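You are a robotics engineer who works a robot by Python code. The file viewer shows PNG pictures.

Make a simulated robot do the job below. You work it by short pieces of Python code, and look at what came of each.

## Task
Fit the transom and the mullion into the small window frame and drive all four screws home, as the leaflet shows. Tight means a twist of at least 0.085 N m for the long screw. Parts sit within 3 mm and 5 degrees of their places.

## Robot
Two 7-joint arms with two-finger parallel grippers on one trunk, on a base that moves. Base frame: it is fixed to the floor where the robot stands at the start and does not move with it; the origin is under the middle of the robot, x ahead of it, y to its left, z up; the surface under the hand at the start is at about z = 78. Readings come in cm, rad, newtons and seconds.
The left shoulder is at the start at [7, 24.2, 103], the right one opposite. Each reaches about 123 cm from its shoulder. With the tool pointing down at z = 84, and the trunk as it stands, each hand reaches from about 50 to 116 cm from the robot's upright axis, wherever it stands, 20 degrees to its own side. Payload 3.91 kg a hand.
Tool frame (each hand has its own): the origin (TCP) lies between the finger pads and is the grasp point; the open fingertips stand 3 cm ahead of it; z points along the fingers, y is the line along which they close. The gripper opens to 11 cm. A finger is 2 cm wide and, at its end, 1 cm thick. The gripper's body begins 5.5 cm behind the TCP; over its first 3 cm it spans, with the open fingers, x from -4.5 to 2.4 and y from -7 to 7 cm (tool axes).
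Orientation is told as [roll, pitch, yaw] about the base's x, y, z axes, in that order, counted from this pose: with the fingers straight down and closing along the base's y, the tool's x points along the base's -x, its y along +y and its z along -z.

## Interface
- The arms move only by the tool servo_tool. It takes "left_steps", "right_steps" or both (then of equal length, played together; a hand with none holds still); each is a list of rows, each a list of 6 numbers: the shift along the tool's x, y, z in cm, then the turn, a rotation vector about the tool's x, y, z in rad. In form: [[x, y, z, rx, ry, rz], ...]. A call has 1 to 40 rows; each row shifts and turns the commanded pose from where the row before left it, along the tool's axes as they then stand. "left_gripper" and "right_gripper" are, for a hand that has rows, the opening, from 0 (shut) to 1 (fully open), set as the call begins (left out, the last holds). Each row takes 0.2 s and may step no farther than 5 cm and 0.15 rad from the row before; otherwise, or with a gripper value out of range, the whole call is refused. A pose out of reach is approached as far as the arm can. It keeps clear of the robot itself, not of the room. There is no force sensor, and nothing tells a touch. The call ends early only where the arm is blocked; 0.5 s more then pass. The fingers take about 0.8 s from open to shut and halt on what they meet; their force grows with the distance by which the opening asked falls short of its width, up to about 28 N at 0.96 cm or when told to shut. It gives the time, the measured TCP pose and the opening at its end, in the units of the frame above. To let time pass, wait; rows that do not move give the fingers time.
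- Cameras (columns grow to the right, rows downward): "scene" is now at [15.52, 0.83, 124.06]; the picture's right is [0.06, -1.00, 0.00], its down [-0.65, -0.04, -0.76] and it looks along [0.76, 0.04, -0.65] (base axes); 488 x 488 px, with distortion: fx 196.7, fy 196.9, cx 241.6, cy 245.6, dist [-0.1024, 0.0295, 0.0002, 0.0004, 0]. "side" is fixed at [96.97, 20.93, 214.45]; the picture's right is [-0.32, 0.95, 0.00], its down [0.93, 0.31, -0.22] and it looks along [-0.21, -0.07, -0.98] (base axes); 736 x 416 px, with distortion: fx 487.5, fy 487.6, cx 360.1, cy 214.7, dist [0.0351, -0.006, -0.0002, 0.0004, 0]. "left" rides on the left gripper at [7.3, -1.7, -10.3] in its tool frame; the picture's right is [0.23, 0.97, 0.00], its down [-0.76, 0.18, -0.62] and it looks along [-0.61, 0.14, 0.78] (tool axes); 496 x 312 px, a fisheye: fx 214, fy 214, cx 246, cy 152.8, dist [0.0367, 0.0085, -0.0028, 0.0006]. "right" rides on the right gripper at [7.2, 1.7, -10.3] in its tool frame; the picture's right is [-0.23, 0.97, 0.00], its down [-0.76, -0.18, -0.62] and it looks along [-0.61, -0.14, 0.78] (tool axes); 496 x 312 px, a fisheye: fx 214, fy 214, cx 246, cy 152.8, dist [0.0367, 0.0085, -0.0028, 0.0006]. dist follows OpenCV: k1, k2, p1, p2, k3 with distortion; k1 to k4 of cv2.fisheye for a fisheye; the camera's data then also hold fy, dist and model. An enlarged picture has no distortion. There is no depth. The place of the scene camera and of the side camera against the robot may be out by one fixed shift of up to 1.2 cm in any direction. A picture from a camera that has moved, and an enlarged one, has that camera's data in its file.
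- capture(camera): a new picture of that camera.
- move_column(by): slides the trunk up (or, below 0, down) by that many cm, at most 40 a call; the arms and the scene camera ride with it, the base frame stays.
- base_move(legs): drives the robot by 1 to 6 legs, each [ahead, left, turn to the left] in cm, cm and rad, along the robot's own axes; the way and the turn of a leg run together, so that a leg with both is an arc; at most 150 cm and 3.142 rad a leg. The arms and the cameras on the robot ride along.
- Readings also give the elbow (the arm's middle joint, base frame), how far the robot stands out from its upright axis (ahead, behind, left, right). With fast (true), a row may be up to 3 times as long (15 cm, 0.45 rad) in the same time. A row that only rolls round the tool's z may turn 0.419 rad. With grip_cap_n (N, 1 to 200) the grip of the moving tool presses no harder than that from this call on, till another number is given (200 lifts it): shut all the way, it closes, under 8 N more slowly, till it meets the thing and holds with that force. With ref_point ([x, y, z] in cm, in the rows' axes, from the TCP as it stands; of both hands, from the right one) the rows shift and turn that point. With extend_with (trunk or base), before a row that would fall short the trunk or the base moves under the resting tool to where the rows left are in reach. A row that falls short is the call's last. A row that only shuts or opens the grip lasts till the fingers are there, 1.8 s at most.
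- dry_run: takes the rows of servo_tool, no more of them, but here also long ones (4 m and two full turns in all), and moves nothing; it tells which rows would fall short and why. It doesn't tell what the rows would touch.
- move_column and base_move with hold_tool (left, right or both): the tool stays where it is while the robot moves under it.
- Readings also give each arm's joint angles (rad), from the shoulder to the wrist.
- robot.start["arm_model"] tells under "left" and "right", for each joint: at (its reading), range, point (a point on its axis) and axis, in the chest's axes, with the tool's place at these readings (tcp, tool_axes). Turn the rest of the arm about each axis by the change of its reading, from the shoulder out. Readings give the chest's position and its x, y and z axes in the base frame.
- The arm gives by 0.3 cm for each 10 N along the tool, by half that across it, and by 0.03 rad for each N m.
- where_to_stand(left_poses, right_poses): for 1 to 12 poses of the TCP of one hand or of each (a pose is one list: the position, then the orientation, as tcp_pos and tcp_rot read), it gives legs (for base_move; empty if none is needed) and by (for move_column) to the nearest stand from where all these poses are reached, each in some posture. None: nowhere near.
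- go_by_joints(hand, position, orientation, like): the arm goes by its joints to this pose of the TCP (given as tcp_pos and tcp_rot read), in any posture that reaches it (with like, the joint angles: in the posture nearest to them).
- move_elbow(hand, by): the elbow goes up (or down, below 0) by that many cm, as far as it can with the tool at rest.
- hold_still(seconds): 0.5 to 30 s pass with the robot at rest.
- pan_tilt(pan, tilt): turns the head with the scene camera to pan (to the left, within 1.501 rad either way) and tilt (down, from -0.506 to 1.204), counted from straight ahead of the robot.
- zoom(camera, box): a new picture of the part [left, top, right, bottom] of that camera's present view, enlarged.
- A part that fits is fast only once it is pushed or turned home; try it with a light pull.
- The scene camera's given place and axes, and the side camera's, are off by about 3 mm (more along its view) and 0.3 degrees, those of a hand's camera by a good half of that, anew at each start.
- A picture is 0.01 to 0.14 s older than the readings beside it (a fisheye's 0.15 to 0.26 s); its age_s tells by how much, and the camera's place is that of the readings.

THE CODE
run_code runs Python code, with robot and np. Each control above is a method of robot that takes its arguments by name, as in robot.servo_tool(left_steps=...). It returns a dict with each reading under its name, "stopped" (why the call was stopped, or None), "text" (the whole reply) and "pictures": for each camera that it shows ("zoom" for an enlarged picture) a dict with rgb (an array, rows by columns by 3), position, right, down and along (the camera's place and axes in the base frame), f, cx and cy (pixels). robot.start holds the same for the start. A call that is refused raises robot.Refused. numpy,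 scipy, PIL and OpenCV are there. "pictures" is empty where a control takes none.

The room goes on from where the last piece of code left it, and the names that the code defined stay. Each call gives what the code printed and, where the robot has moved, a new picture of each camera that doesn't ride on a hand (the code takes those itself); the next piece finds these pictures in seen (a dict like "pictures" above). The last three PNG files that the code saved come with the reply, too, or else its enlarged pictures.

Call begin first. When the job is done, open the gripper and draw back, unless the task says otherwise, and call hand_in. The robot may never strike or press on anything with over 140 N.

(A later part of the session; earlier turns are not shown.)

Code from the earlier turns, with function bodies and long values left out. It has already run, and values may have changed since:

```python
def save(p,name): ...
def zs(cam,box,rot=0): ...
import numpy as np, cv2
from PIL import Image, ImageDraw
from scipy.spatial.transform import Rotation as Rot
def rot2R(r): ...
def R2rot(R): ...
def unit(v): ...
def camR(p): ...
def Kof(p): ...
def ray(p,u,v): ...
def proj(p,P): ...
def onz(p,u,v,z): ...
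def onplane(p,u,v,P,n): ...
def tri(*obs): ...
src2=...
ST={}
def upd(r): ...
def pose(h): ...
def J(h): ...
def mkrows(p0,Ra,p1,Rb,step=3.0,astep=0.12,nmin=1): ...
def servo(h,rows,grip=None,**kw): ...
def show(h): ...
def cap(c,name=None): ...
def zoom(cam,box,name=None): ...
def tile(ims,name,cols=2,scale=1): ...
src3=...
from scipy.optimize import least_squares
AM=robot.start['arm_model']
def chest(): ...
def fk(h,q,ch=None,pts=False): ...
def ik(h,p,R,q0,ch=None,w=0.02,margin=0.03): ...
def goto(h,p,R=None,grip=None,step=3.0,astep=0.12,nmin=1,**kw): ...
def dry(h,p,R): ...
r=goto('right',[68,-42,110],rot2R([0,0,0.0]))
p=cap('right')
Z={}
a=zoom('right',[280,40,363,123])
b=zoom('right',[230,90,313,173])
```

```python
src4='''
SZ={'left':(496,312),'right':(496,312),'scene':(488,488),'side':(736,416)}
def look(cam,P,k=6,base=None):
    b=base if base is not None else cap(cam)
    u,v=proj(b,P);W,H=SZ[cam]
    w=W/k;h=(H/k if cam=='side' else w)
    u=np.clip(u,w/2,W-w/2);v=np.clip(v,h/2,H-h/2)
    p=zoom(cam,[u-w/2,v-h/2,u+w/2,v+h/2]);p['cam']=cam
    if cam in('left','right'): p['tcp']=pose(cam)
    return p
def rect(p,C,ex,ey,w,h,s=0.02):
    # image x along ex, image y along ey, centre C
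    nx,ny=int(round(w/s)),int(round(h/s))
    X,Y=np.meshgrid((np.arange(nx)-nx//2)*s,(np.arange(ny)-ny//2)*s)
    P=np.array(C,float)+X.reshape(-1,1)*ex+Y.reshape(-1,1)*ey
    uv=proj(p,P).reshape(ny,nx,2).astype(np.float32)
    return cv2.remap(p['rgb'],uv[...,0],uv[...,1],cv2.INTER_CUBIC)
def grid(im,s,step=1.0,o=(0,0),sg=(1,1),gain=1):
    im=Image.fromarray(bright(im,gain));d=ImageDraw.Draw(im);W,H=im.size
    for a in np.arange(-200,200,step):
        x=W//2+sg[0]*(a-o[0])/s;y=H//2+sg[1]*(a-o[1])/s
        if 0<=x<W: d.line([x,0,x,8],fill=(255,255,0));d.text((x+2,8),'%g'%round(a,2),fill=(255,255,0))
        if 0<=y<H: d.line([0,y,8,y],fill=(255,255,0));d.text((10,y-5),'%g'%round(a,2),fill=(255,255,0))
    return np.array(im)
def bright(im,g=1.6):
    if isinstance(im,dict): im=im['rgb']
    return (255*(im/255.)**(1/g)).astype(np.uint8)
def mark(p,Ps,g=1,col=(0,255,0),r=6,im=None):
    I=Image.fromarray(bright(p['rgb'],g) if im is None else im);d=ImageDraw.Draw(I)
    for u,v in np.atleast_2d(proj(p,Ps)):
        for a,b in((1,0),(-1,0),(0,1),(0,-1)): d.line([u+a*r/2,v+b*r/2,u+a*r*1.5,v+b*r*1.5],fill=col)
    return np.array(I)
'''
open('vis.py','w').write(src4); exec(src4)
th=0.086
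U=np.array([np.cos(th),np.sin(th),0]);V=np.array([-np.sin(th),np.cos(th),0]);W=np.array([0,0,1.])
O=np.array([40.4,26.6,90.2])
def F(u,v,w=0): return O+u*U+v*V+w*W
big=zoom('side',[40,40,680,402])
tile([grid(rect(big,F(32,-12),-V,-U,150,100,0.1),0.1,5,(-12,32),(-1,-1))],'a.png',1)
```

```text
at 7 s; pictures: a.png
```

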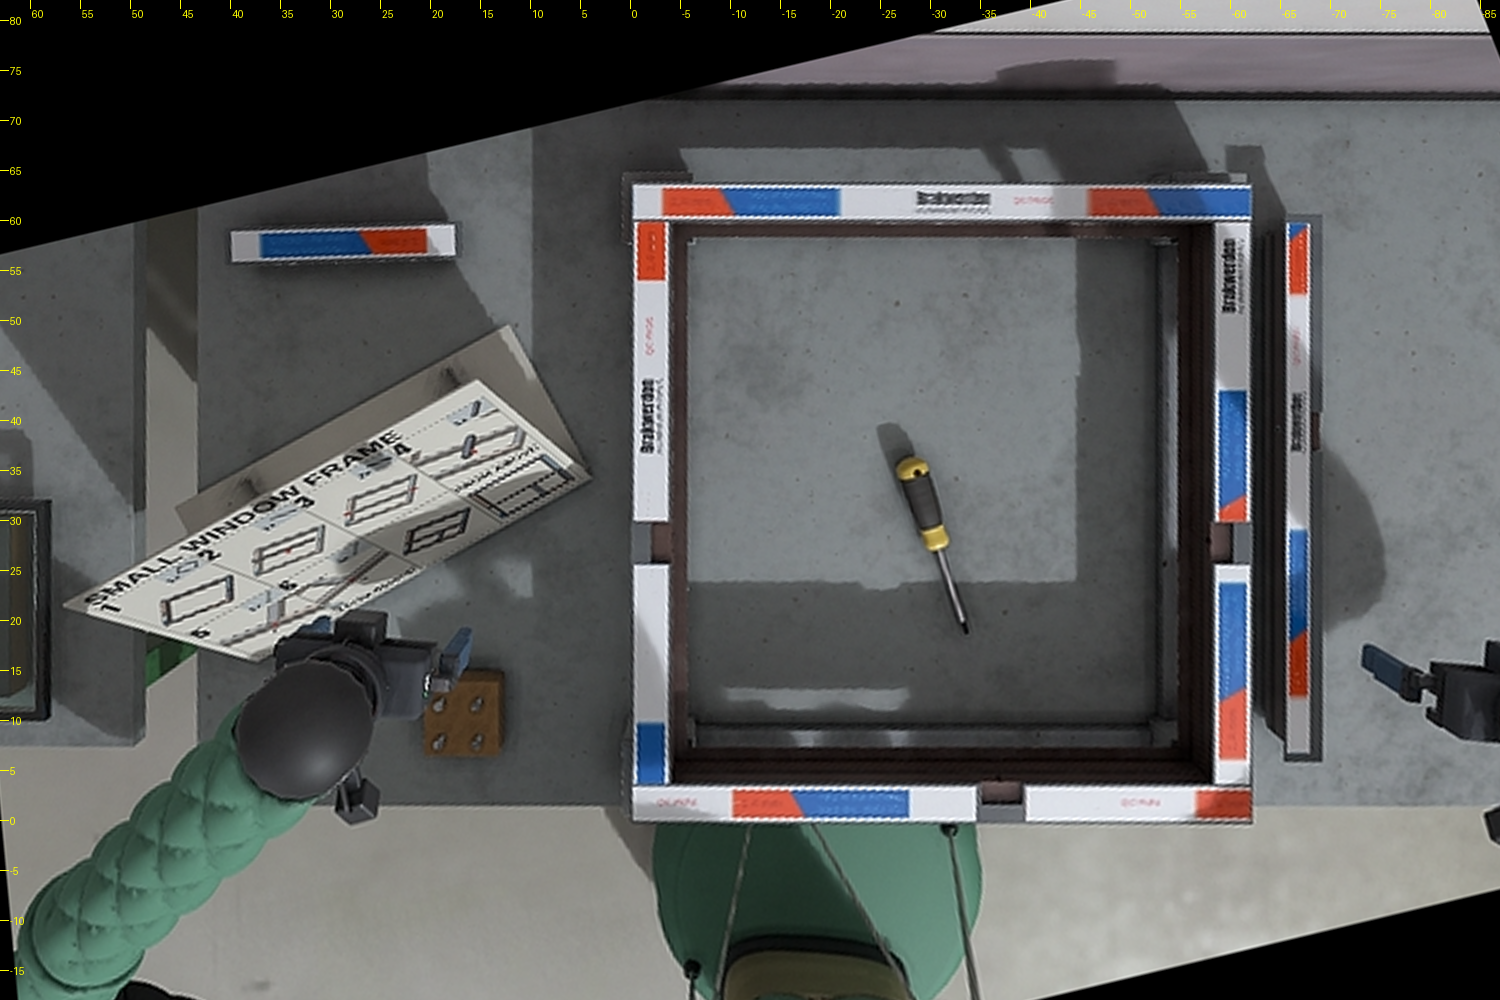

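```python
def TR(yaw,pitch=0,roll=0):
    # yaw about base z; then tilt about the tool's own y and x
    return rot2R([0,0,yaw])@Rot.from_euler('yx',[pitch,roll]).as_matrix()
CAL=[]
LM={'rn':F(30.5,-60.2),'rb':F(23.8,-60.2),'ro':F(12.5,-60.2),'rt':F(42,-60.2),'ln':F(30,-2),'lm':F(25.7,-2),'lb':F(10,-2),'lt':F(40,-2),
    'fb':F(2,-28),'fo':F(2,-17),'fn':F(2,-34.8),'fm':F(2,-39.5),'fr':F(2,-57),'fl':F(2,-10.5),'bt':F(62,-32),'bl':F(62,-10),'br':F(62,-53)}
def visible(h,P):
    p,R=pose(h);q=R.T@(P-p)
    s=1 if h=='left' else -1
    d=q-np.array([7.25,-1.7*s,-10.3]);al=d@[-.61,.14*s,.78];dn=d@[-.76,.18*s,-.62];rt=d@[.23*s,.97,0]
    if al<=0: return False
    a=np.degrees(np.arctan2(dn,al));b=np.degrees(np.arctan2(rt,al))
    return (-33<a<0 and abs(b)<42) and np.linalg.norm(d)<45
def collect(h):
    b=cap(h);out=[]
    for n,P in LM.items():
        if visible(h,P):
            p=look(h,P,6,b);p['lm']=n;CAL.append(p);out.append(p)
    return out
ims=[]
L=F(28,-60)
for yaw,pi,ro,q in [(0,0,0,(2,0,9)),(-0.8,0,0,(2,0,9)),(-1.57,0,0,(2,0,9)),(-1.57,0.35,0,(2,0,12)),(-2.3,0,0,(2,0,9)),(-3.0,0,0,(2,0,9))]:
    R=TR(yaw,pi,ro);p=L-R@np.array(q)
    t=dry('right',p,R)
    if t!='every row is in reach': print(yaw,t);continue
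    goto('right',p,R);upd(robot.hold_still(seconds=0.5));print(p,pose('right')[0]-p,Rot.from_matrix(R.T@pose('right')[1]).as_rotvec(),J('right'))
    o=collect('right');print([x['lm'] for x in o])
    ims+=[mark(x,LM[x['lm']]) for x in o if x['lm']=='rn']
tile(ims,'a.png',3)
```

```text
[ 75.45  -30.773  99.2  ] [0.05  0.453 0.2  ] [-0.002 -0.002 -0.001] [ 1.794  0.956 -1.559  1.824 -1.401  1.716 -2.26 ]
['rn']
[ 74.844 -32.208  99.2  ] [ 0.066 -0.182 -0.18 ] [ 0.006  0.001 -0.002] [ 1.812  0.986 -1.583  1.833 -1.398  1.717 -1.485]
['rn', 'rb', 'rt']
[ 73.452 -32.773  99.2  ] [-0.112 -0.017  0.09 ] [-0.004  0.    -0.002] [ 1.852  1.014 -1.623  1.871 -1.382  1.695 -0.709]
['rn', 'rb', 'ro']
[ 73.455 -36.767 100.787] [-0.035 -0.083 -0.077] [-0.002  0.006  0.004] [ 1.778  1.138 -1.531  1.812 -1.164  1.532 -0.857]
['rn', 'rb', 'ro']
[ 72.118 -32.265  99.2  ] [ 0.022  0.045 -0.02 ] [-0.006 -0.001 -0.001] [ 1.883  1.018 -1.66   1.901 -1.368  1.682  0.044]
['rn', 'rb']
[ 71.47  -31.055  99.2  ] [-0.02   0.055 -0.01 ] [-0.002 -0.002  0.001] [ 1.911  1.009 -1.695  1.92  -1.351  1.662  0.77 ]
['rn', 'rb']
at 20 s; pictures: scene, side, a.png
```

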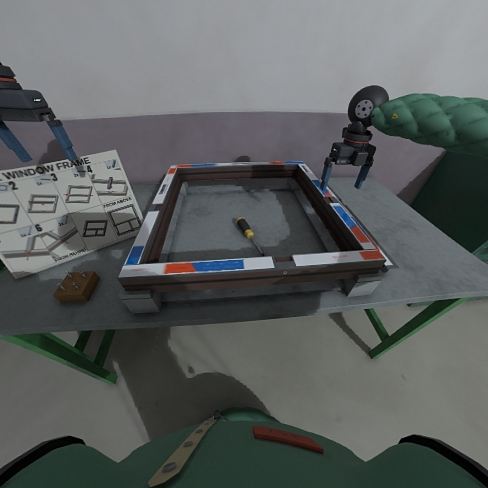

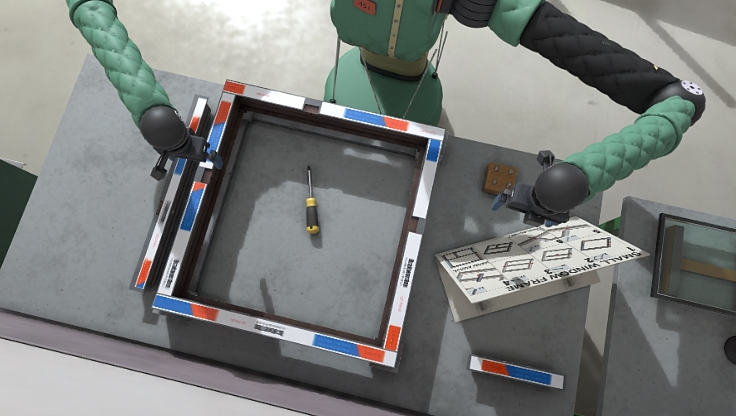

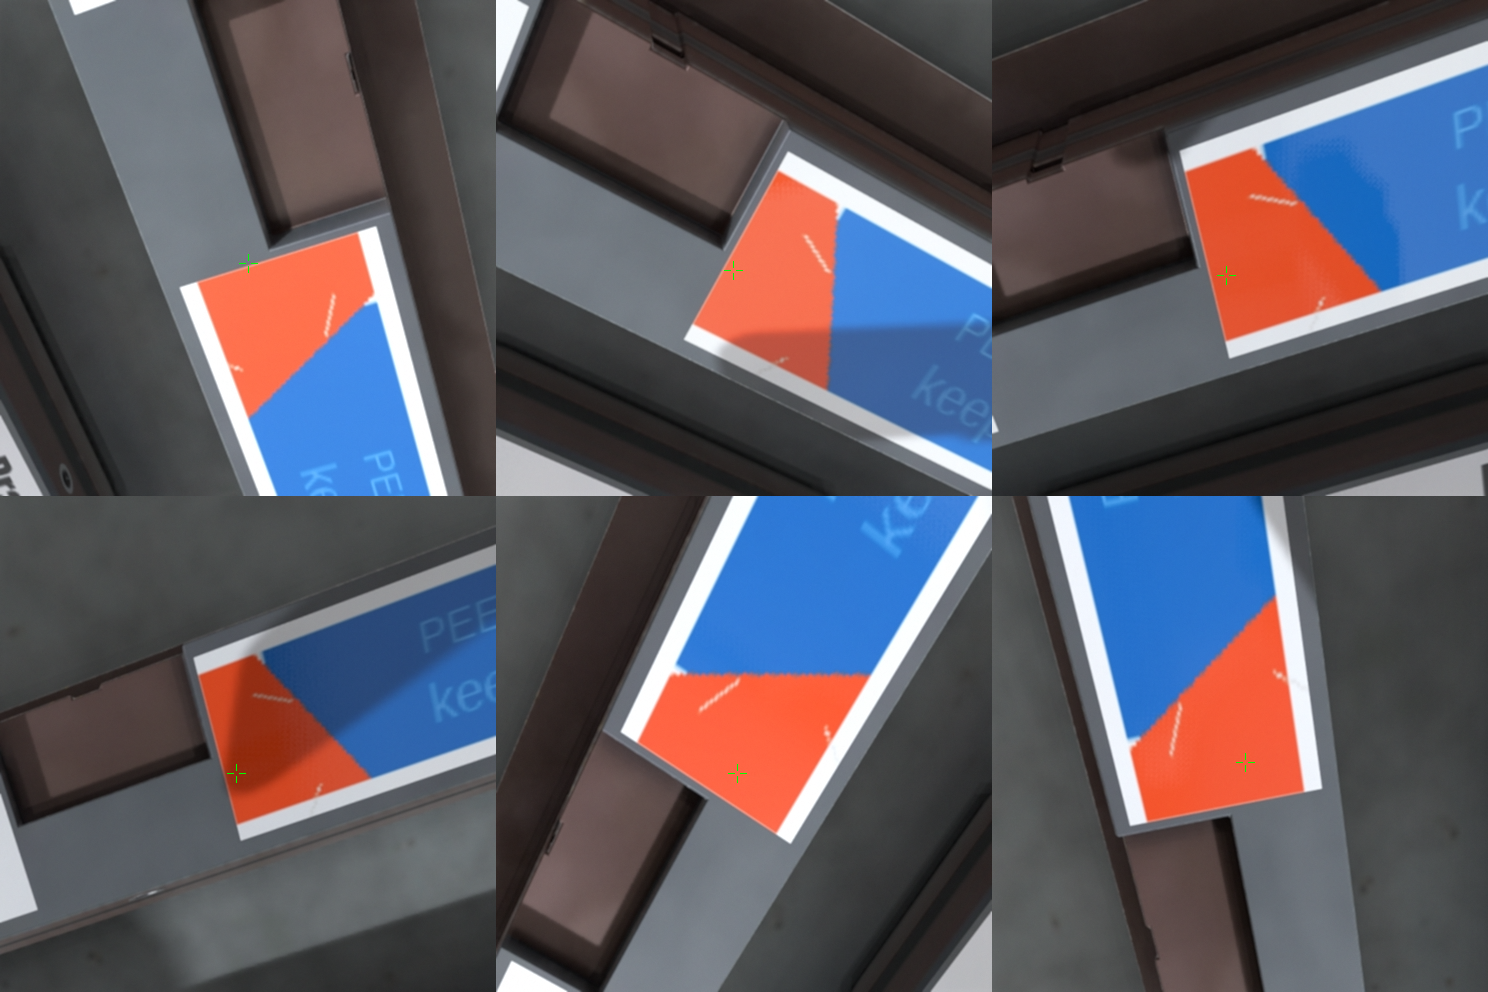

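```python
def err(h,p,R):
    a,B=pose(h);return np.array(p)-a,Rot.from_matrix(R@B.T).as_rotvec()
def go(h,p,R=None,grip=None,tol=0.04,atol=0.002,it=3,verbose=True,**kw):
    if R is None:R=pose(h)[1]
    r=goto(h,p,R,grip,**kw)
    for i in range(it):
        if r['stopped']:break
        e,a=err(h,p,R)
        if np.linalg.norm(e)<tol and np.linalg.norm(a)<atol:break
        if np.linalg.norm(e)>1.5: print('far off',e);break
        r=goto(h,p,R,nmin=2)
    if verbose:
        e,a=err(h,p,R);print(h,'at',pose(h)[0],'err',e,a,'w',ST[h+'_grip_width'],'J',J(h))
    return r
def survey(h,L,lst):
    for yaw,pi,ro,q in lst:
        R=TR(yaw,pi,ro);p=L-R@np.array(q)
        t=dry(h,p,R)
        if t!='every row is in reach': print(yaw,t);continue
        go(h,p,R,it=1);upd(robot.hold_still(seconds=0.5))
        o=collect(h);print([x['lm'] for x in o])
survey('right',F(28,-60),[(-3.0,-0.35,0,(2,0,12)),(-1.57,0,0.35,(2,0,13)),(-1.57,0,-0.35,(2,0,13)),(-1.57,0,0,(4,0,22))])
survey('right',F(2,-37),[(-1.57,0,0,(2,0,12)),(0,0,0,(3,0,12)),(-0.8,0.3,0,(2,0,12))])
survey('right',F(28,-2),[(-0.8,0,0,(2,0,14)),(-1.57,0,0,(2,0,10)),(-2.6,0,0,(2,0,12))])
print(ST)
```

```text
right at [ 75.7  -30.55 102.21] err [-0.036  0.092 -0.052] [ 0.002  0.    -0.001] w 10.99 J [ 2.019  0.831 -1.876  1.641 -1.068  1.861  0.653]
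['rn', 'rb', 'ro']
right at [ 77.97 -32.78 102.49] err [-0.061  0.01  -0.078] [ 0.002 -0.001 -0.001] w 10.99 J [ 2.023  0.831 -1.895  1.566 -1.047  1.854 -0.85 ]
['rn', 'rb', 'ro', 'fr']
right at [ 68.95 -32.85 102.29] err [0.044 0.073 0.122] [-0.005  0.003  0.001] w 10.99 J [ 2.115  1.129 -1.845  2.107 -1.553  1.435 -0.604]
['rn', 'rb', 'ro']
right at [ 73.39 -34.83 112.29] err [ 0.063  0.057 -0.09 ] [ 0.005  0.001 -0.   ] w 10.99 J [ 2.173  0.969 -1.819  1.754 -1.203  1.756 -0.792]
['rb', 'ro', 'fr']
right at [ 45.81 -12.03 102.18] err [-0.238 -0.061  0.02 ] [-0.004 -0.002  0.001] w 10.99 J [ 2.215  0.833 -1.77   2.421 -1.079  1.443 -0.056]
['fn', 'fm']
right at [ 48.42 -10.04 102.32] err [ 0.151 -0.051 -0.12 ] [0.003 0.002 0.002] w 10.99 J [ 2.009  0.791 -1.576  2.358 -1.147  1.571 -1.573]
['fn', 'fm', 'fr']
right at [ 49.41 -13.79 101.11] err [-0.037 -0.216 -0.037] [-0.001 -0.002  0.002] w 10.99 J [ 1.986  0.949 -1.651  2.314 -0.972  1.429 -0.995]
['fn', 'fm']
right at [ 69.88  25.52 104.02] err [-0.018  0.058  0.18 ] [-0.006  0.003 -0.003] w 10.99 J [ 1.998  0.058 -1.703  1.492 -1.147  1.496 -0.953]
['ln', 'lm', 'lt']
right at [ 68.6   25.02 100.09] err [-0.13  -0.008  0.11 ] [-0.004  0.007 -0.003] w 10.99 J [ 2.056  0.054 -1.827  1.559 -1.086  1.367 -0.183]
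['ln', 'lm', 'lb']
right at [ 66.64  25.91 102.09] err [0.115 0.071 0.11 ] [-0.001  0.001 -0.003] w 10.99 J [ 2.201  0.007 -1.944  1.567 -0.915  1.269  0.796]
['ln', 'lm']
{'stopped': None, 'clock': 55.9, 'left_tcp_pos': [63.14, 47.65, 111.83], 'left_tcp_rot': [-0.001, 0.002, -0.001], 'left_grip_width': 11.0, 'left_joint angles': [1.813, 1.251, -1.297, 1.918, 1.826, -2.011, 0.733], 'left_elbow': [26.38, 74.36, 109.25], 'right_tcp_pos': [66.65, 25.92, 102.09], 'right_tcp_rot': [0.0, 0.001, -2.597], 'right_grip_width': 10.99, 'right_joint angles': [2.199, 0.007, -1.944, 1.567, -0.915, 1.269, 0.796], 'right_elbow': [51.45, -21.19, 134.24], 'trunk travel left (down, up)': [-47.9, 46.1], 'robot x, y, heading': [0.06, -0.28, -0.003], 'stands out': [76.4, 27.0, 83.8, 31.5], 'chest position': [0.94, 0.6, 103.39], 'chest axes': [[1.0, 0.0, -0.0087], [0.0, 1.0, -0.0052], [0.0087, 0.0052, 0.9999]], 'head pan, tilt': [0.0, 0.75], "right joints allow a turn about the tool's z of": [2.443, -3.84]}
at 56 s; pictures: scene, side, 155_zoom.png, 161_zoom.png, 162_zoom.png
```

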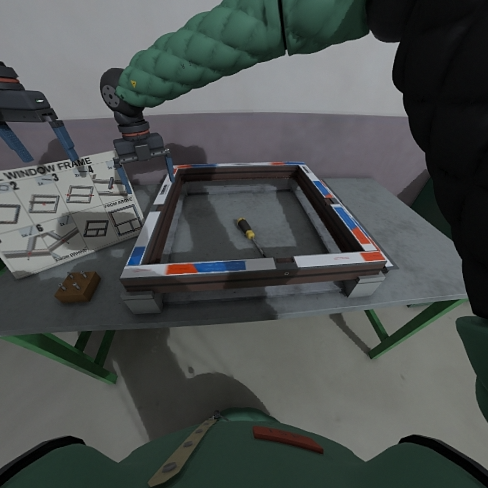

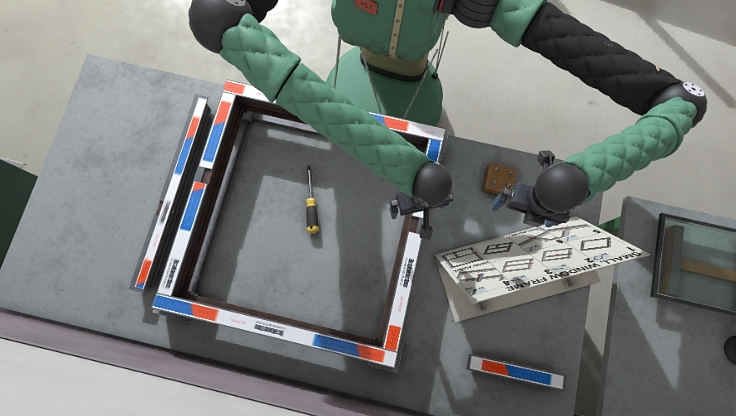

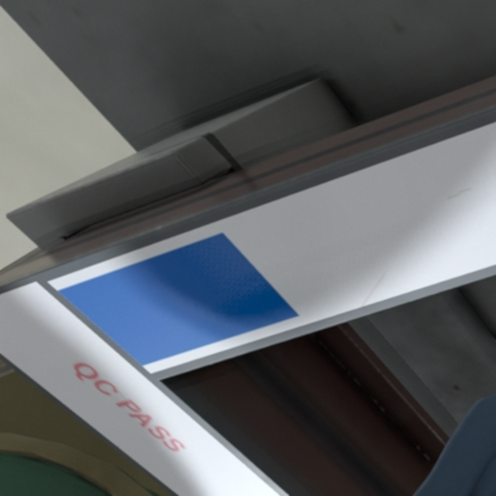

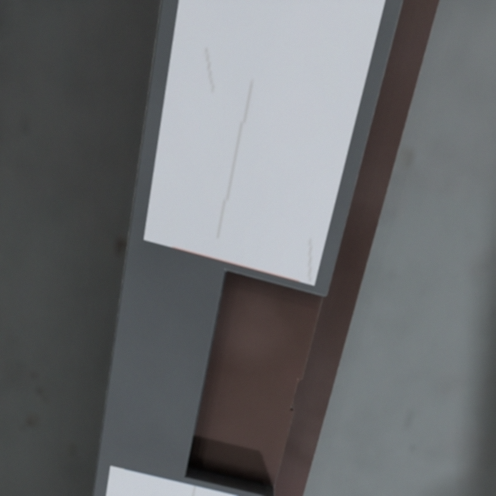

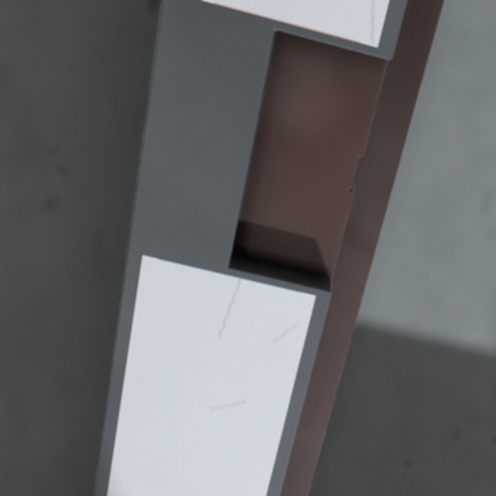

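```python
def gray(im): return cv2.cvtColor(im,cv2.COLOR_RGB2GRAY).astype(np.float32)
def match(a,b):
    # offset of template a inside b, relative to centred
    r=cv2.matchTemplate(b,a,cv2.TM_CCOEFF_NORMED);_,mx,_,(x,y)=cv2.minMaxLoc(r)
    dx=dy=0
    if 0<x<r.shape[1]-1 and 0<y<r.shape[0]-1:
        dx=.5*(r[y,x-1]-r[y,x+1])/(r[y,x-1]-2*mx+r[y,x+1]);dy=.5*(r[y-1,x]-r[y+1,x])/(r[y-1,x]-2*mx+r[y+1,x])
    return np.array([x+dx-(r.shape[1]-1)/2,y+dy-(r.shape[0]-1)/2]),mx
P=LM['lm'];p0=look('right',P);T=gray(rect(p0,P,U,V,3,4,0.02));a0,B0=pose('right')
for row in [[0]*6]*3+[[0.1,0,0,0,0,0]]*4+[[-0.1,0,0,0,0,0]]*4+[[0,0,-0.5,0,0,0],[0,0,0.5,0,0,0],[0,2,0,0,0,0],[0,-2,0,0,0,0],[0]*6]:
    r=servo('right',[row]);p=look('right',P);a,B=pose('right')
    d,m=match(T,gray(rect(p,P,U,V,4.5,5.5,0.02)))
    print(row[:3],ST['clock'],B0.T@(a-a0),Rot.from_matrix(B0.T@B).as_rotvec(),'apparent',d*0.02,round(m,2),p['position'])
print(r['text'])
```

```text
[0, 0, 0] 56.2 [-0.009 -0.005 -0.   ] [ 0.001 -0.    -0.   ] apparent [-0.027 -0.017] 1.0 [ 73.7   28.3  112.61]
[0, 0, 0] 56.5 [0. 0. 0.] [ 0.001 -0.    -0.   ] apparent [-0.024 -0.015] 1.0 [ 73.7   28.3  112.61]
[0, 0, 0] 56.8 [0. 0. 0.] [ 0.001 -0.    -0.   ] apparent [-0.024 -0.014] 1.0 [ 73.7   28.3  112.61]
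[0.1, 0, 0] 57.3 [ 0.086 -0.007 -0.12 ] [ 0.001 -0.    -0.   ] apparent [ 0.153 -0.133] 1.0 [ 73.89  28.2  112.56]
[0.1, 0, 0] 57.6 [ 0.091 -0.015 -0.12 ] [0. 0. 0.] apparent [ 0.03  -0.227] 1.0 [ 73.88  28.2  112.56]
[0.1, 0, 0] 58.0 [0.331 0.013 0.01 ] [ 0.001 -0.    -0.   ] apparent [ 0.173 -0.044] 1.0 [ 74.03  28.39 112.58]
[0.1, 0, 0] 58.4 [ 0.556  0.009 -0.039] [ 0.001 -0.    -0.   ] apparent [ 0.097 -0.183] 1.0 [ 74.07  28.34 112.54]
[-0.1, 0, 0] 58.9 [ 0.435  0.053 -0.04 ] [0. 0. 0.] apparent [-0.126 -0.244] 1.0 [ 74.    28.3  112.58]
[-0.1, 0, 0] 59.4 [ 0.297  0.051 -0.02 ] [0. 0. 0.] apparent [ 0.044 -0.14 ] 1.0 [ 73.95  28.29 112.42]
[-0.1, 0, 0] 59.9 [0.326 0.022 0.   ] [0. 0. 0.] apparent [-0.074 -0.197] 1.0 [ 73.81  28.23 112.45]
[-0.1, 0, 0] 60.2 [0.326 0.022 0.   ] [0. 0. 0.] apparent [ 0.053 -0.103] 1.0 [ 73.82  28.23 112.45]
[0, 0, -0.5] 60.9 [ 0.232  0.14  -0.63 ] [0. 0. 0.] apparent [ 0.132 -0.345] 1.0 [ 73.81  28.04 112.98]
[0, 0, 0.5] 61.3 [ 0.035  0.173 -0.07 ] [ 0.001 -0.002  0.   ] apparent [ 0.209 -0.117] 1.0 [ 73.85  28.13 112.61]
[0, 2, 0] 62.0 [-0.01   2.063 -0.03 ] [ 0.001 -0.    -0.   ] apparent [ 0.261 -0.59 ] 1.0 [ 74.83  26.39 112.48]
[0, -2, 0] 62.8 [ 0.028 -0.007 -0.12 ] [0. 0. 0.] apparent [ 0.007 -0.205] 1.0 [ 73.73  28.19 112.57]
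[0, 0, 0] 63.2 [ 0.019 -0.07  -0.07 ] [0. 0. 0.] apparent [-0.012 -0.211] 1.0 [ 73.66  28.18 112.59]
clock: 63.2
left_tcp_pos: [63.16, 47.6, 111.66]
left_tcp_rot: [-0.001, 0.002, -0.001]
left_grip_width: 11.0
left_joint angles: [1.813, 1.253, -1.297, 1.92, 1.826, -2.009, 0.733]
left_elbow: [26.47, 74.33, 109.58]
right_tcp_pos: [66.63, 25.99, 102.16]
right_tcp_rot: [0.0, 0.001, -2.597]
right_grip_width: 10.99
right_joint angles: [2.203, 0.003, -1.948, 1.566, -0.911, 1.265, 0.794]
right_elbow: [51.7, -20.86, 134.25]
right joints allow a turn about the tool's z of: [2.443, -3.84]
trunk travel left (down, up): [-47.9, 46.1]
robot x, y, heading: [0.06, -0.28, -0.003]
stands out: [76.4, 27.0, 83.9, 31.4]
chest position: [0.84, 0.61, 103.56]
chest axes: [[1.0, 0.0, -0.0086], [0.0, 1.0, -0.0052], [0.0086, 0.0052, 0.9999]]
head pan, tilt: [0.0, 0.75]
at 63 s; pictures: scene, side, 207_zoom.png, 210_zoom.png, 213_zoom.png
```

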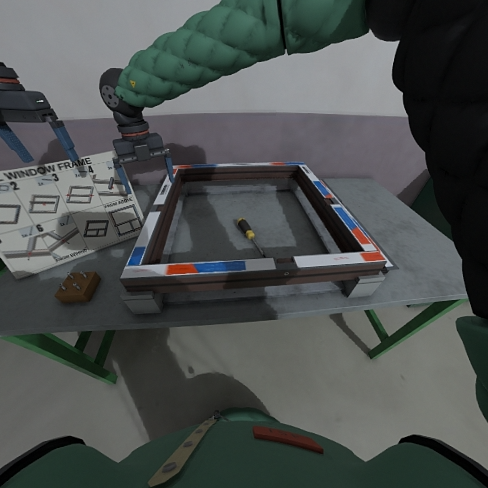

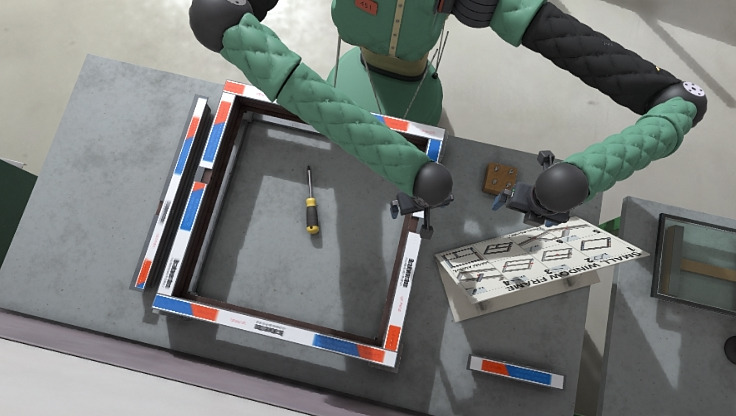

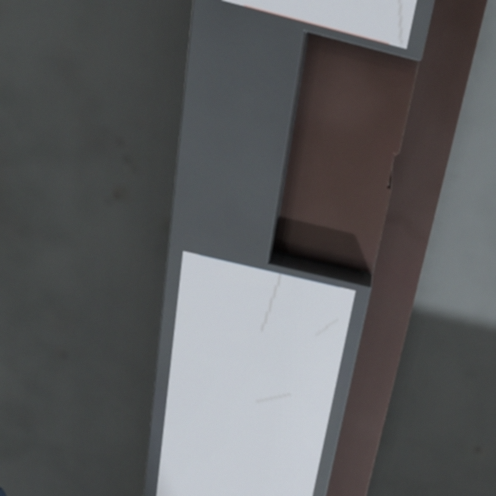

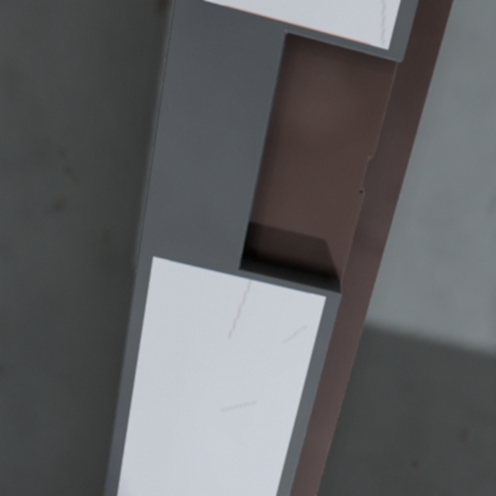

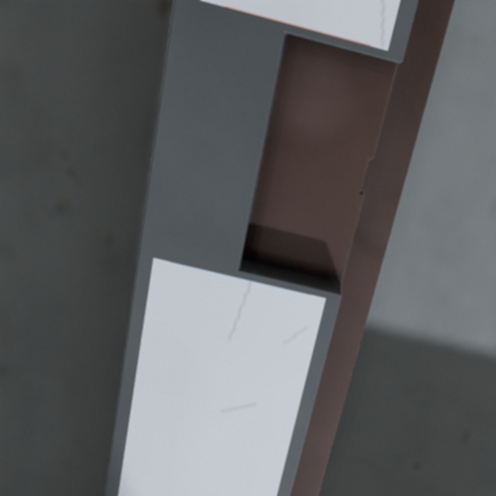

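```python
p0=look('right',P);T=gray(rect(p0,P,U,V,3,4,0.02));a0,B0=pose('right');c=np.zeros(3)
for row in [[0]*6]*1+[[0.05,0,0,0,0,0]]*4+[[-0.05,0,0,0,0,0]]*4+[[0,0.05,0,0,0,0]]*3+[[0,0,-0.5,0,0,0],[0,0,0.5,0,0,0],[0,1,0,0,0,0],[0,-1,0,0,0,0],[0]*6,[0,0,-4,0,0,0],[0,0,4,0,0,0],[0]*6,[0]*6]:
    r=servo('right',[row]);upd(robot.hold_still(seconds=0.5));p=look('right',P);a,B=pose('right');c+=row[:3]
    q=dict(p);q.update(position=p0['position']+B0@c,right=p0['right'],down=p0['down'],along=p0['along'])
    d,m=match(T,gray(rect(q,P,U,V,4.5,5.5,0.02)))
    print(row[:3],ST['clock'],B0.T@(a-a0)-c,'cam',p['position']-q['position'],Rot.from_matrix(camR(p)@camR(p0).T).as_rotvec()*1000,'apparent',d*0.02,round(m,2))
```

```text
[0, 0, 0] 63.9 [-0.002  0.022 -0.   ] cam [ 0.01 -0.03  0.  ] [ 0.236  0.101 -0.03 ] apparent [ 0.001 -0.068] 1.0
[0.05, 0, 0] 64.7 [-0.052  0.022 -0.   ] cam [-0.033 -0.056 -0.   ] [0.196 0.101 0.047] apparent [ 0.046 -0.049] 1.0
[0.05, 0, 0] 65.6 [-0.014  0.052 -0.01 ] cam [ 0.114  0.088 -0.02 ] [ 2.482  1.408 -0.132] apparent [-0.05  -0.027] 1.0
[0.05, 0, 0] 66.5 [-0.042  0.054 -0.05 ] cam [0.092 0.072 0.02 ] [ 2.521  1.447 -0.219] apparent [-0.005 -0.02 ] 1.0
[0.05, 0, 0] 67.3 [ 0.093  0.096 -0.04 ] cam [ 0.119 -0.104 -0.1  ] [ 2.202  1.888 -0.548] apparent [-0.105 -0.001] 1.0
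[-0.05, 0, 0] 68.5 [ 0.215  0.034 -0.05 ] cam [ 0.202  0.032 -0.15 ] [ 2.297  0.203 -1.16 ] apparent [-0.079 -0.063] 1.0
[-0.05, 0, 0] 69.2 [ 0.265  0.034 -0.04 ] cam [ 0.244  0.058 -0.16 ] [ 2.297  0.242 -1.122] apparent [-0.126 -0.082] 1.0
[-0.05, 0, 0] 70.1 [ 0.132  0.087 -0.14 ] cam [ 0.057  0.064 -0.08 ] [ 0.684  1.438 -1.   ] apparent [-0.054 -0.014] 1.0
[-0.05, 0, 0] 70.9 [ 0.182  0.087 -0.14 ] cam [ 0.1   0.09 -0.08] [ 0.716  1.438 -0.915] apparent [-0.102 -0.038] 1.0
[0, 0.05, 0] 71.7 [ 0.182  0.037 -0.14 ] cam [ 0.074  0.133 -0.08 ] [ 0.684  1.438 -0.952] apparent [-0.079 -0.081] 1.0
[0, 0.05, 0] 72.6 [ 0.113  0.062 -0.19 ] cam [ 0.238 -0.054 -0.06 ] [ 1.614  0.489 -1.109] apparent [-0.045 -0.028] 1.0
[0, 0.05, 0] 73.5 [0.133 0.094 0.02 ] cam [ 0.052 -0.072 -0.02 ] [ 2.016  0.415 -0.03 ] apparent [-0.056  0.019] 1.0
[0, 0, -0.5] 74.8 [ 0.114  0.164 -0.01 ] cam [ 0.093  0.049 -0.06 ] [ 2.116 -0.041  0.184] apparent [-0.062  0.003] 1.0
[0, 0, 0.5] 75.8 [ 0.086  0.229 -0.09 ] cam [ 0.142 -0.102 -0.03 ] [ 1.203  1.586 -0.92 ] apparent [-0.059 -0.007] 1.0
[0, 1, 0] 77.0 [0.115 0.147 0.08 ] cam [ 0.104  0.044 -0.11 ] [ 2.3    0.348 -1.538] apparent [-0.081 -0.018] 1.0
[0, -1, 0] 78.3 [0.193 0.014 0.08 ] cam [ 0.162  0.058 -0.1  ] [0.705 1.01  0.697] apparent [-0.123  0.021] 1.0
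[0, 0, 0] 79.0 [0.188 0.022 0.08 ] cam [ 0.172  0.048 -0.1  ] [0.823 1.064 0.695] apparent [-0.123  0.005] 1.0
[0, 0, -4] 80.7 [-0.031  0.121 -0.1  ] cam [ 0.066 -0.09  -0.08 ] [1.617 0.833 0.231] apparent [0.104 0.11 ] 1.0
[0, 0, 4] 82.5 [ 0.059  0.178 -0.12 ] cam [ 0.072 -0.002  0.02 ] [ 3.146 -0.676  0.009] apparent [-0.091  0.041] 1.0
[0, 0, 0] 83.2 [ 0.064  0.169 -0.12 ] cam [0.072 0.008 0.02 ] [ 3.134 -0.599  0.047] apparent [-0.114  0.037] 1.0
[0, 0, 0] 84.0 [ 0.064  0.169 -0.12 ] cam [0.072 0.008 0.02 ] [ 3.165 -0.599  0.084] apparent [-0.112  0.037] 1.0
at 84 s; pictures: scene, side, 292_zoom.png, 296_zoom.png, 300_zoom.png
```

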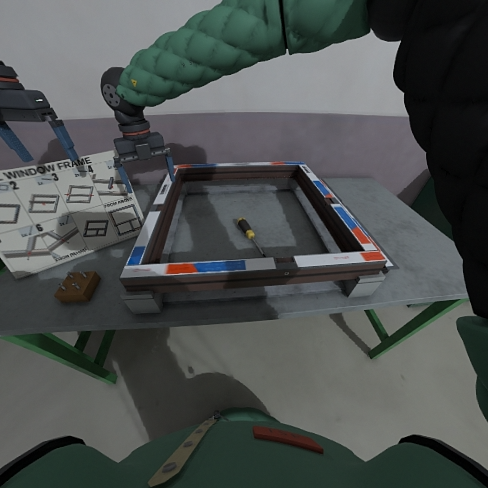

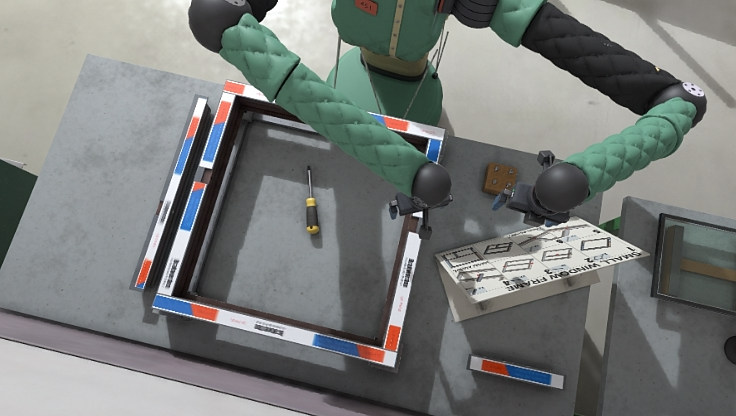

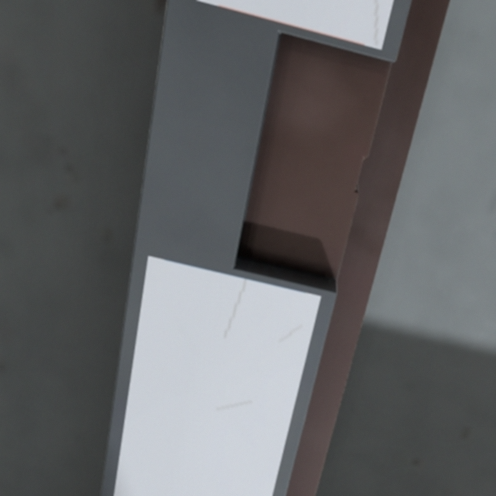

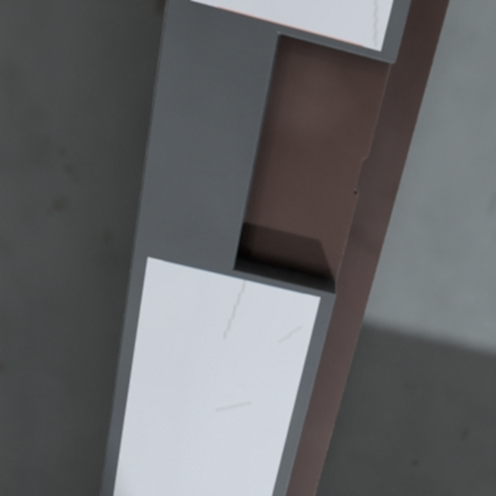

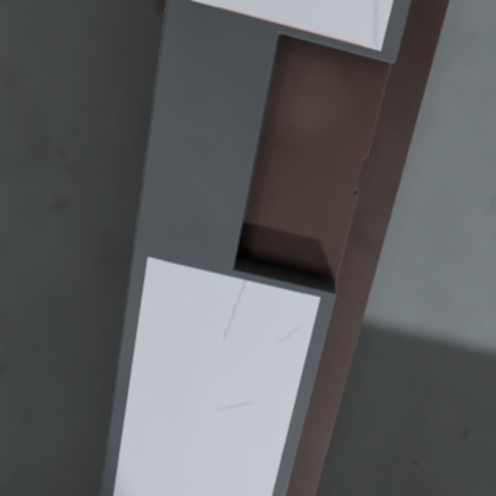

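```python
go('right',[60,-10,112],TR(-1.57),it=0)
go('right',[62,-45,112],TR(-0.5),it=0)
r=upd(robot.move_elbow(hand='right',by=-15));show('right')
go('left',[58,24,112],TR(0),it=0)
survey('left',F(28,-4),[(0,0,0,(2,0,12)),(0.8,0,0,(2,0,11)),(1.57,0,0,(2,0,10)),(1.57,-0.3,0,(2,0,13)),(2.4,0,0,(2,0,11))])
survey('left',F(2,-20),[(2.4,0,0,(2,0,12)),(1.57,0.3,0,(2,0,12)),(0,0,0,(3,0,10)),(-1.2,0,0,(3,0,12))])
survey('left',F(2,-36),[(0,0,0.3,(2,0,12)),(1.2,0,0,(3,0,10))])
```

```text
right at [ 60.06 -10.06 111.88] err [-0.06  0.06  0.12] [-0.008 -0.002  0.002] w 10.99 J [ 2.264  0.714 -1.81   2.046 -1.012  1.539 -0.307]
right at [ 61.86 -45.01 112.01] err [ 0.14  0.01 -0.01] [0.002 0.004 0.001] w 10.99 J [ 2.203  1.25  -1.751  1.962 -1.23   1.874 -1.894]
right [ 61.86 -44.78 112.01] [ 0.001 -0.006 -0.503] w 10.99 J [ 1.817  1.246 -1.299  1.965 -1.293  1.995 -1.85 ] elb [ 27.04 -74.32 109.8 ]
left at [ 58.    23.99 112.26] err [ 0.    0.01 -0.26] [-0.001 -0.002  0.001] w 11.0 J [ 1.909  0.981 -1.356  2.117  2.002 -1.88   1.223]
left at [ 70.87  25.2  102.3 ] err [-0.23 -0.18 -0.1 ] [-0.002  0.001 -0.   ] w 11.0 J [ 1.756  0.923 -1.438  1.929  1.768 -1.785  1.033]
['ln', 'lm', 'lt']
left at [ 70.16  26.5  100.97] err [-0.126 -0.045  0.23 ] [0.001 0.003 0.003] w 11.0 J [ 1.787  0.956 -1.499  1.951  1.773 -1.747  1.813]
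['ln', 'lm', 'lt']
left at [ 68.6   26.87 100.24] err [ 0.042  0.15  -0.04 ] [ 0.005 -0.003  0.002] w 11.0 J [ 1.813  0.984 -1.541  1.99   1.789 -1.719  2.592]
['ln', 'lm', 'lb', 'lt']
left at [ 68.75  23.13 102.92] err [-0.111 -0.041  0.29 ] [-0.     0.004 -0.002] w 11.0 J [ 2.065  0.81  -1.817  1.97   1.78  -1.815  2.67 ]
['ln', 'lm', 'lb', 'lt']
2.4 left hand would fall short: row 1 (row 1: joint 3, 7 at its end (1 is at the shoulder); short by 0.9 cm and 0.175 rad; another posture of the arm reaches the last pose; with extend_with the robot looks for a place from which the rows are in reach)
2.4 left hand would fall short: row 1 (row 1: joint 3, 7 at its end (1 is at the shoulder); short by 12.5 cm and 0.367 rad; another posture of the arm reaches the last pose; with extend_with the robot looks for a place from which the rows are in reach)
left at [ 44.09  12.28 101.23] err [ 0.025  0.023 -0.157] [-0.001  0.002  0.   ] w 11.0 J [ 2.194  0.983 -1.777  2.492  2.056 -1.201  3.021]
['fo', 'fl']
left at [ 47.23   6.89 100.12] err [-0.12  -0.044  0.08 ] [ 0.001 -0.003  0.004] w 11.0 J [ 2.037  0.719 -1.639  2.372  1.983 -1.485  1.623]
['lb', 'fb', 'fo', 'fn', 'fl']
left at [ 45.05   3.9  102.24] err [ 0.148  0.15  -0.04 ] [ 0.003  0.    -0.005] w 11.0 J [ 1.936  0.651 -1.468  2.372  1.997 -1.578  0.545]
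['fb', 'fn']
left at [ 47.58  -5.41 101.55] err [-0.095 -0.139  0.114] [ 0.004 -0.001  0.002] w 11.0 J [ 1.983  0.572 -1.567  2.3    1.925 -1.208  1.726]
['ro', 'fb', 'fn', 'fm']
left at [ 46.6   -6.24 100.09] err [-0.028 -0.059  0.11 ] [-0.003 -0.002  0.001] w 11.0 J [ 2.204  0.407 -1.785  2.248  2.066 -1.271  2.901]
['fb', 'fn']
at 127 s; pictures: scene, side, 374_zoom.png, 380_zoom.png, 381_zoom.png
```

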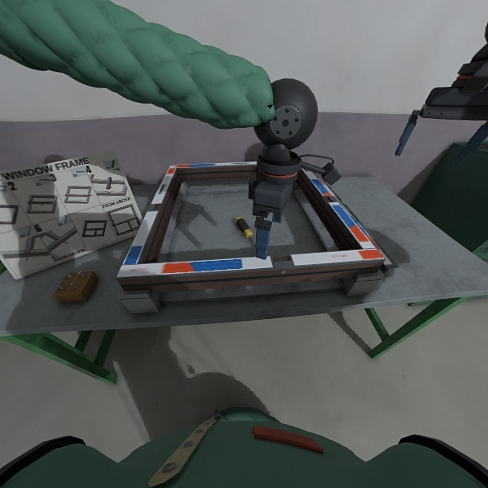

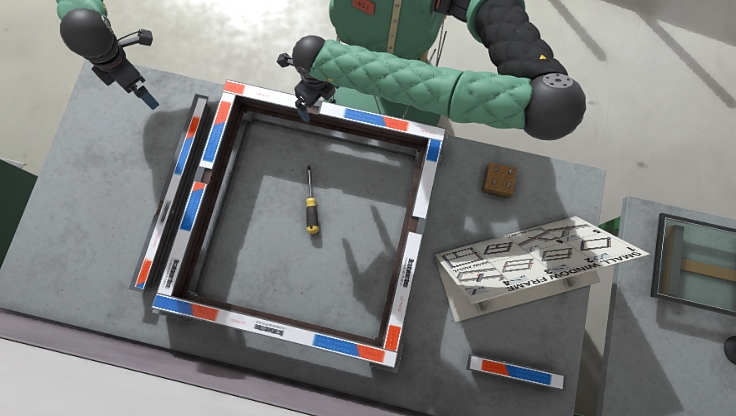

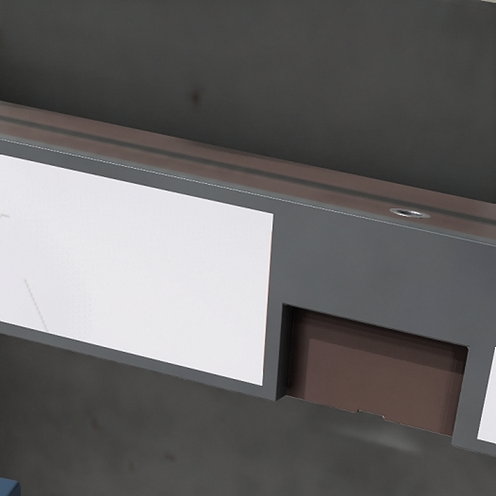

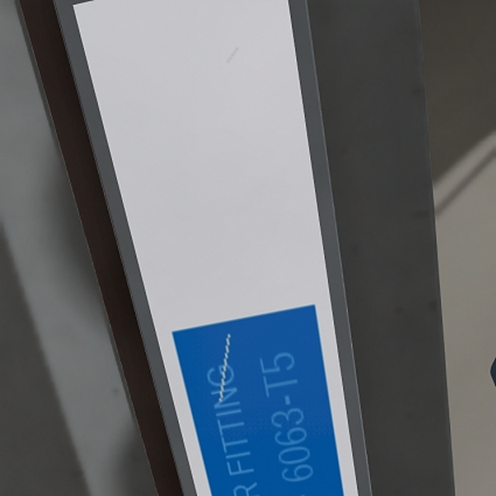

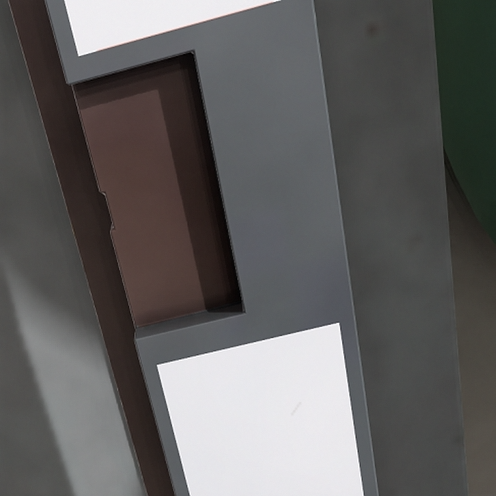

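```python
go('left',[50,0,112],TR(0.5),it=0);go('left',[52,42,113],TR(0),it=0)
for c in('side','scene'):
    b=cap(c)
    for n,P in LM.items():
        p=look(c,P,6,b);p['lm']=n;CAL.append(p)
ref={p['lm']:p for p in CAL if p['cam']=='side'}
s=0.025
OBS=[];ims=[]
for i,p in enumerate(CAL):
    n=p['lm'];P=LM[n]
    T=gray(rect(ref[n],P,U,V,3.2,3.2,s)) 
    I=rect(p,P,U,V,6,6,s)
    Tc=rect(ref[n],P,U,V,3.2,3.2,s)
    d,m=match(Tc.astype(np.float32),I.astype(np.float32))
    Q=P+U*d[0]*s+V*d[1]*s
    OBS.append((i,n,proj(p,Q),m));
    print(p['cam'][:2],n,d*s,round(m,2),end=' | ')
tile([rect(ref[n],LM[n],U,V,6,6,s) for n in LM],'a.png',6)
```

```text
left at [ 50.06   0.14 112.07] err [-0.06 -0.14 -0.07] [ 0.004  0.002 -0.001] w 11.0 J [ 2.18   0.572 -1.583  2.154  2.162 -1.548  2.077]
left at [ 51.75  42.   112.9 ] err [0.25 0.   0.1 ] [-0.001 -0.    -0.003] w 11.0 J [ 2.107  1.339 -1.508  2.162  2.016 -1.969  0.922]
ri rn [0.573 0.457] 0.93 | ri rn [0.352 0.285] 0.9 | ri rb [0.04  0.252] 0.96 | ri rt [1.4 0.3] 0.2 | ri rn [0.247 0.332] 0.94 | ri rb [-0.036  0.321] 0.97 | ri ro [-0.493  0.366] 0.91 | ri rn [0.262 0.507] 0.85 | ri rb [-0.021  0.526] 0.97 | ri ro [-0.516  0.587] 0.95 | ri rn [0.066 0.293] 0.94 | ri rb [-0.239  0.316] 0.96 | ri rn [-0.084  0.474] 0.94 | ri rb [-0.391  0.514] 0.96 | ri rn [-0.374  0.532] 0.92 | ri rb [-0.688  0.546] 0.97 | ri ro [-1.191  0.59 ] 0.95 | ri rn [-0.093  0.309] 0.92 | ri rb [-0.363  0.324] 0.97 | ri ro [-0.748  0.36 ] 0.96 | ri fr [-1.064  0.538] 0.97 | ri rn [0.492 0.193] 0.91 | ri rb [0.228 0.225] 0.97 | ri ro [-0.219  0.278] 0.96 | ri rb [0.247 0.318] 0.99 | ri ro [-0.01   0.353] 0.98 | ri fr [-0.227  0.477] 0.99 | ri fn [0.397 0.231] 0.99 | ri fm [0.375 0.073] 0.97 | ri fn [0.656 0.519] 0.98 | ri fm [0.644 0.331] 0.95 | ri fr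 [ 0.56  -0.366] 0.98 | ri fn [0.321 0.486] 0.98 | ri fm [0.291 0.324] 0.99 | ri ln [0.463 0.169] 1.0 | ri lm [0.31 0.17] 1.0 | ri lt [-1.324  0.144] 0.48 | ri ln [0.185 0.051] 1.0 | ri lm [-0.007  0.067] 1.0 | ri lb [-0.754  0.177] 0.96 | ri ln [0.062 0.396] 1.0 | ri lm [-0.124  0.404] 1.0 | le ln [0.796 0.41 ] 1.0 | le lm [0.656 0.403] 1.0 | le lt [1.111 0.418] 0.88 | le ln [0.786 0.659] 0.99 | le lm [0.633 0.643] 1.0 | le lt [1.136 0.701] 0.9 | le ln [0.323 0.885] 1.0 | le lm [0.171 0.87 ] 1.0 | le lb [-0.376  0.885] 0.97 | le lt [0.662 0.914] 0.9 | le ln [0.345 1.259] 0.99 | le lm [0.156 1.249] 1.0 | le lb [-0.541  1.329] 0.97 | le lt [0.795 1.294] 0.87 | le fo [0.424 0.64 ] 0.99 | le fl [0.409 0.777] 0.99 | le lb [0.969 1.178] 0.97 | le fb [0.763 0.202] 0.98 | le fo [0.748 0.649] 0.99 | le fn [ 0.739 -0.054] 0.97 | le fl [0.747 0.849] 0.99 | le fb [ 0.511 -0.092] 0.98 | le fn [ 0.497 -0.297] 0.98 | le ro [ 1.104 -0.535] 0.97 | le fb [0.836 0.49 ] 0.98 | le fn [0.812 0.266] 0.97 | le fm [0.821 0.106] 0.98 | le fb [0.541 1.198] 0.98 | le fn [0.524 0.954] 0.98 | si rn [-0.  0.] 1.0 | si rb [0. 0.] 1.0 | si ro [0. 0.] 1.0 | si rt [0. 0.] 1.0 | si ln [0. 0.] 1.0 | si lm [-0.  0.] 1.0 | si lb [-0.  0.] 1.0 | si lt [0. 0.] 1.0 | si fb [ 0. -0.] 1.0 | si fo [0. 0.] 1.0 | si fn [-0.  0.] 1.0 | si fm [-0.  0.] 1.0 | si fr [0. 0.] 1.0 | si fl [0. 0.] 1.0 | si bt [-0.001  0.   ] 1.0 | si bl [-0.002  0.   ] 1.0 | si br [-0.001  0.   ] 1.0 | sc rn [0.102 0.507] 0.97 | sc rb [0.097 0.468] 0.99 | sc ro [0.096 0.435] 0.99 | sc rt [0.09 0.52] 0.97 | sc ln [0.107 0.705] 0.99 | sc lm [0.117 0.721] 0.98 | sc lb [0.091 0.731] 0.99 | sc lt [0.127 0.72 ] 0.92 | sc fb [0.094 0.576] 1.0 | sc fo [0.073 0.639] 1.0 | sc fn [0.063 0.523] 0.97 | sc fm [0.065 0.503] 0.98 | sc fr [0.087 0.418] 0.99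 | sc fl [0.087 0.681] 0.99 | sc bt [0.031 0.621] 0.78 | sc bl [0.052 0.673] 0.95 | sc br [-0.046  0.62 ] 0.93 |
at 132 s; pictures: scene, side, a.png
```

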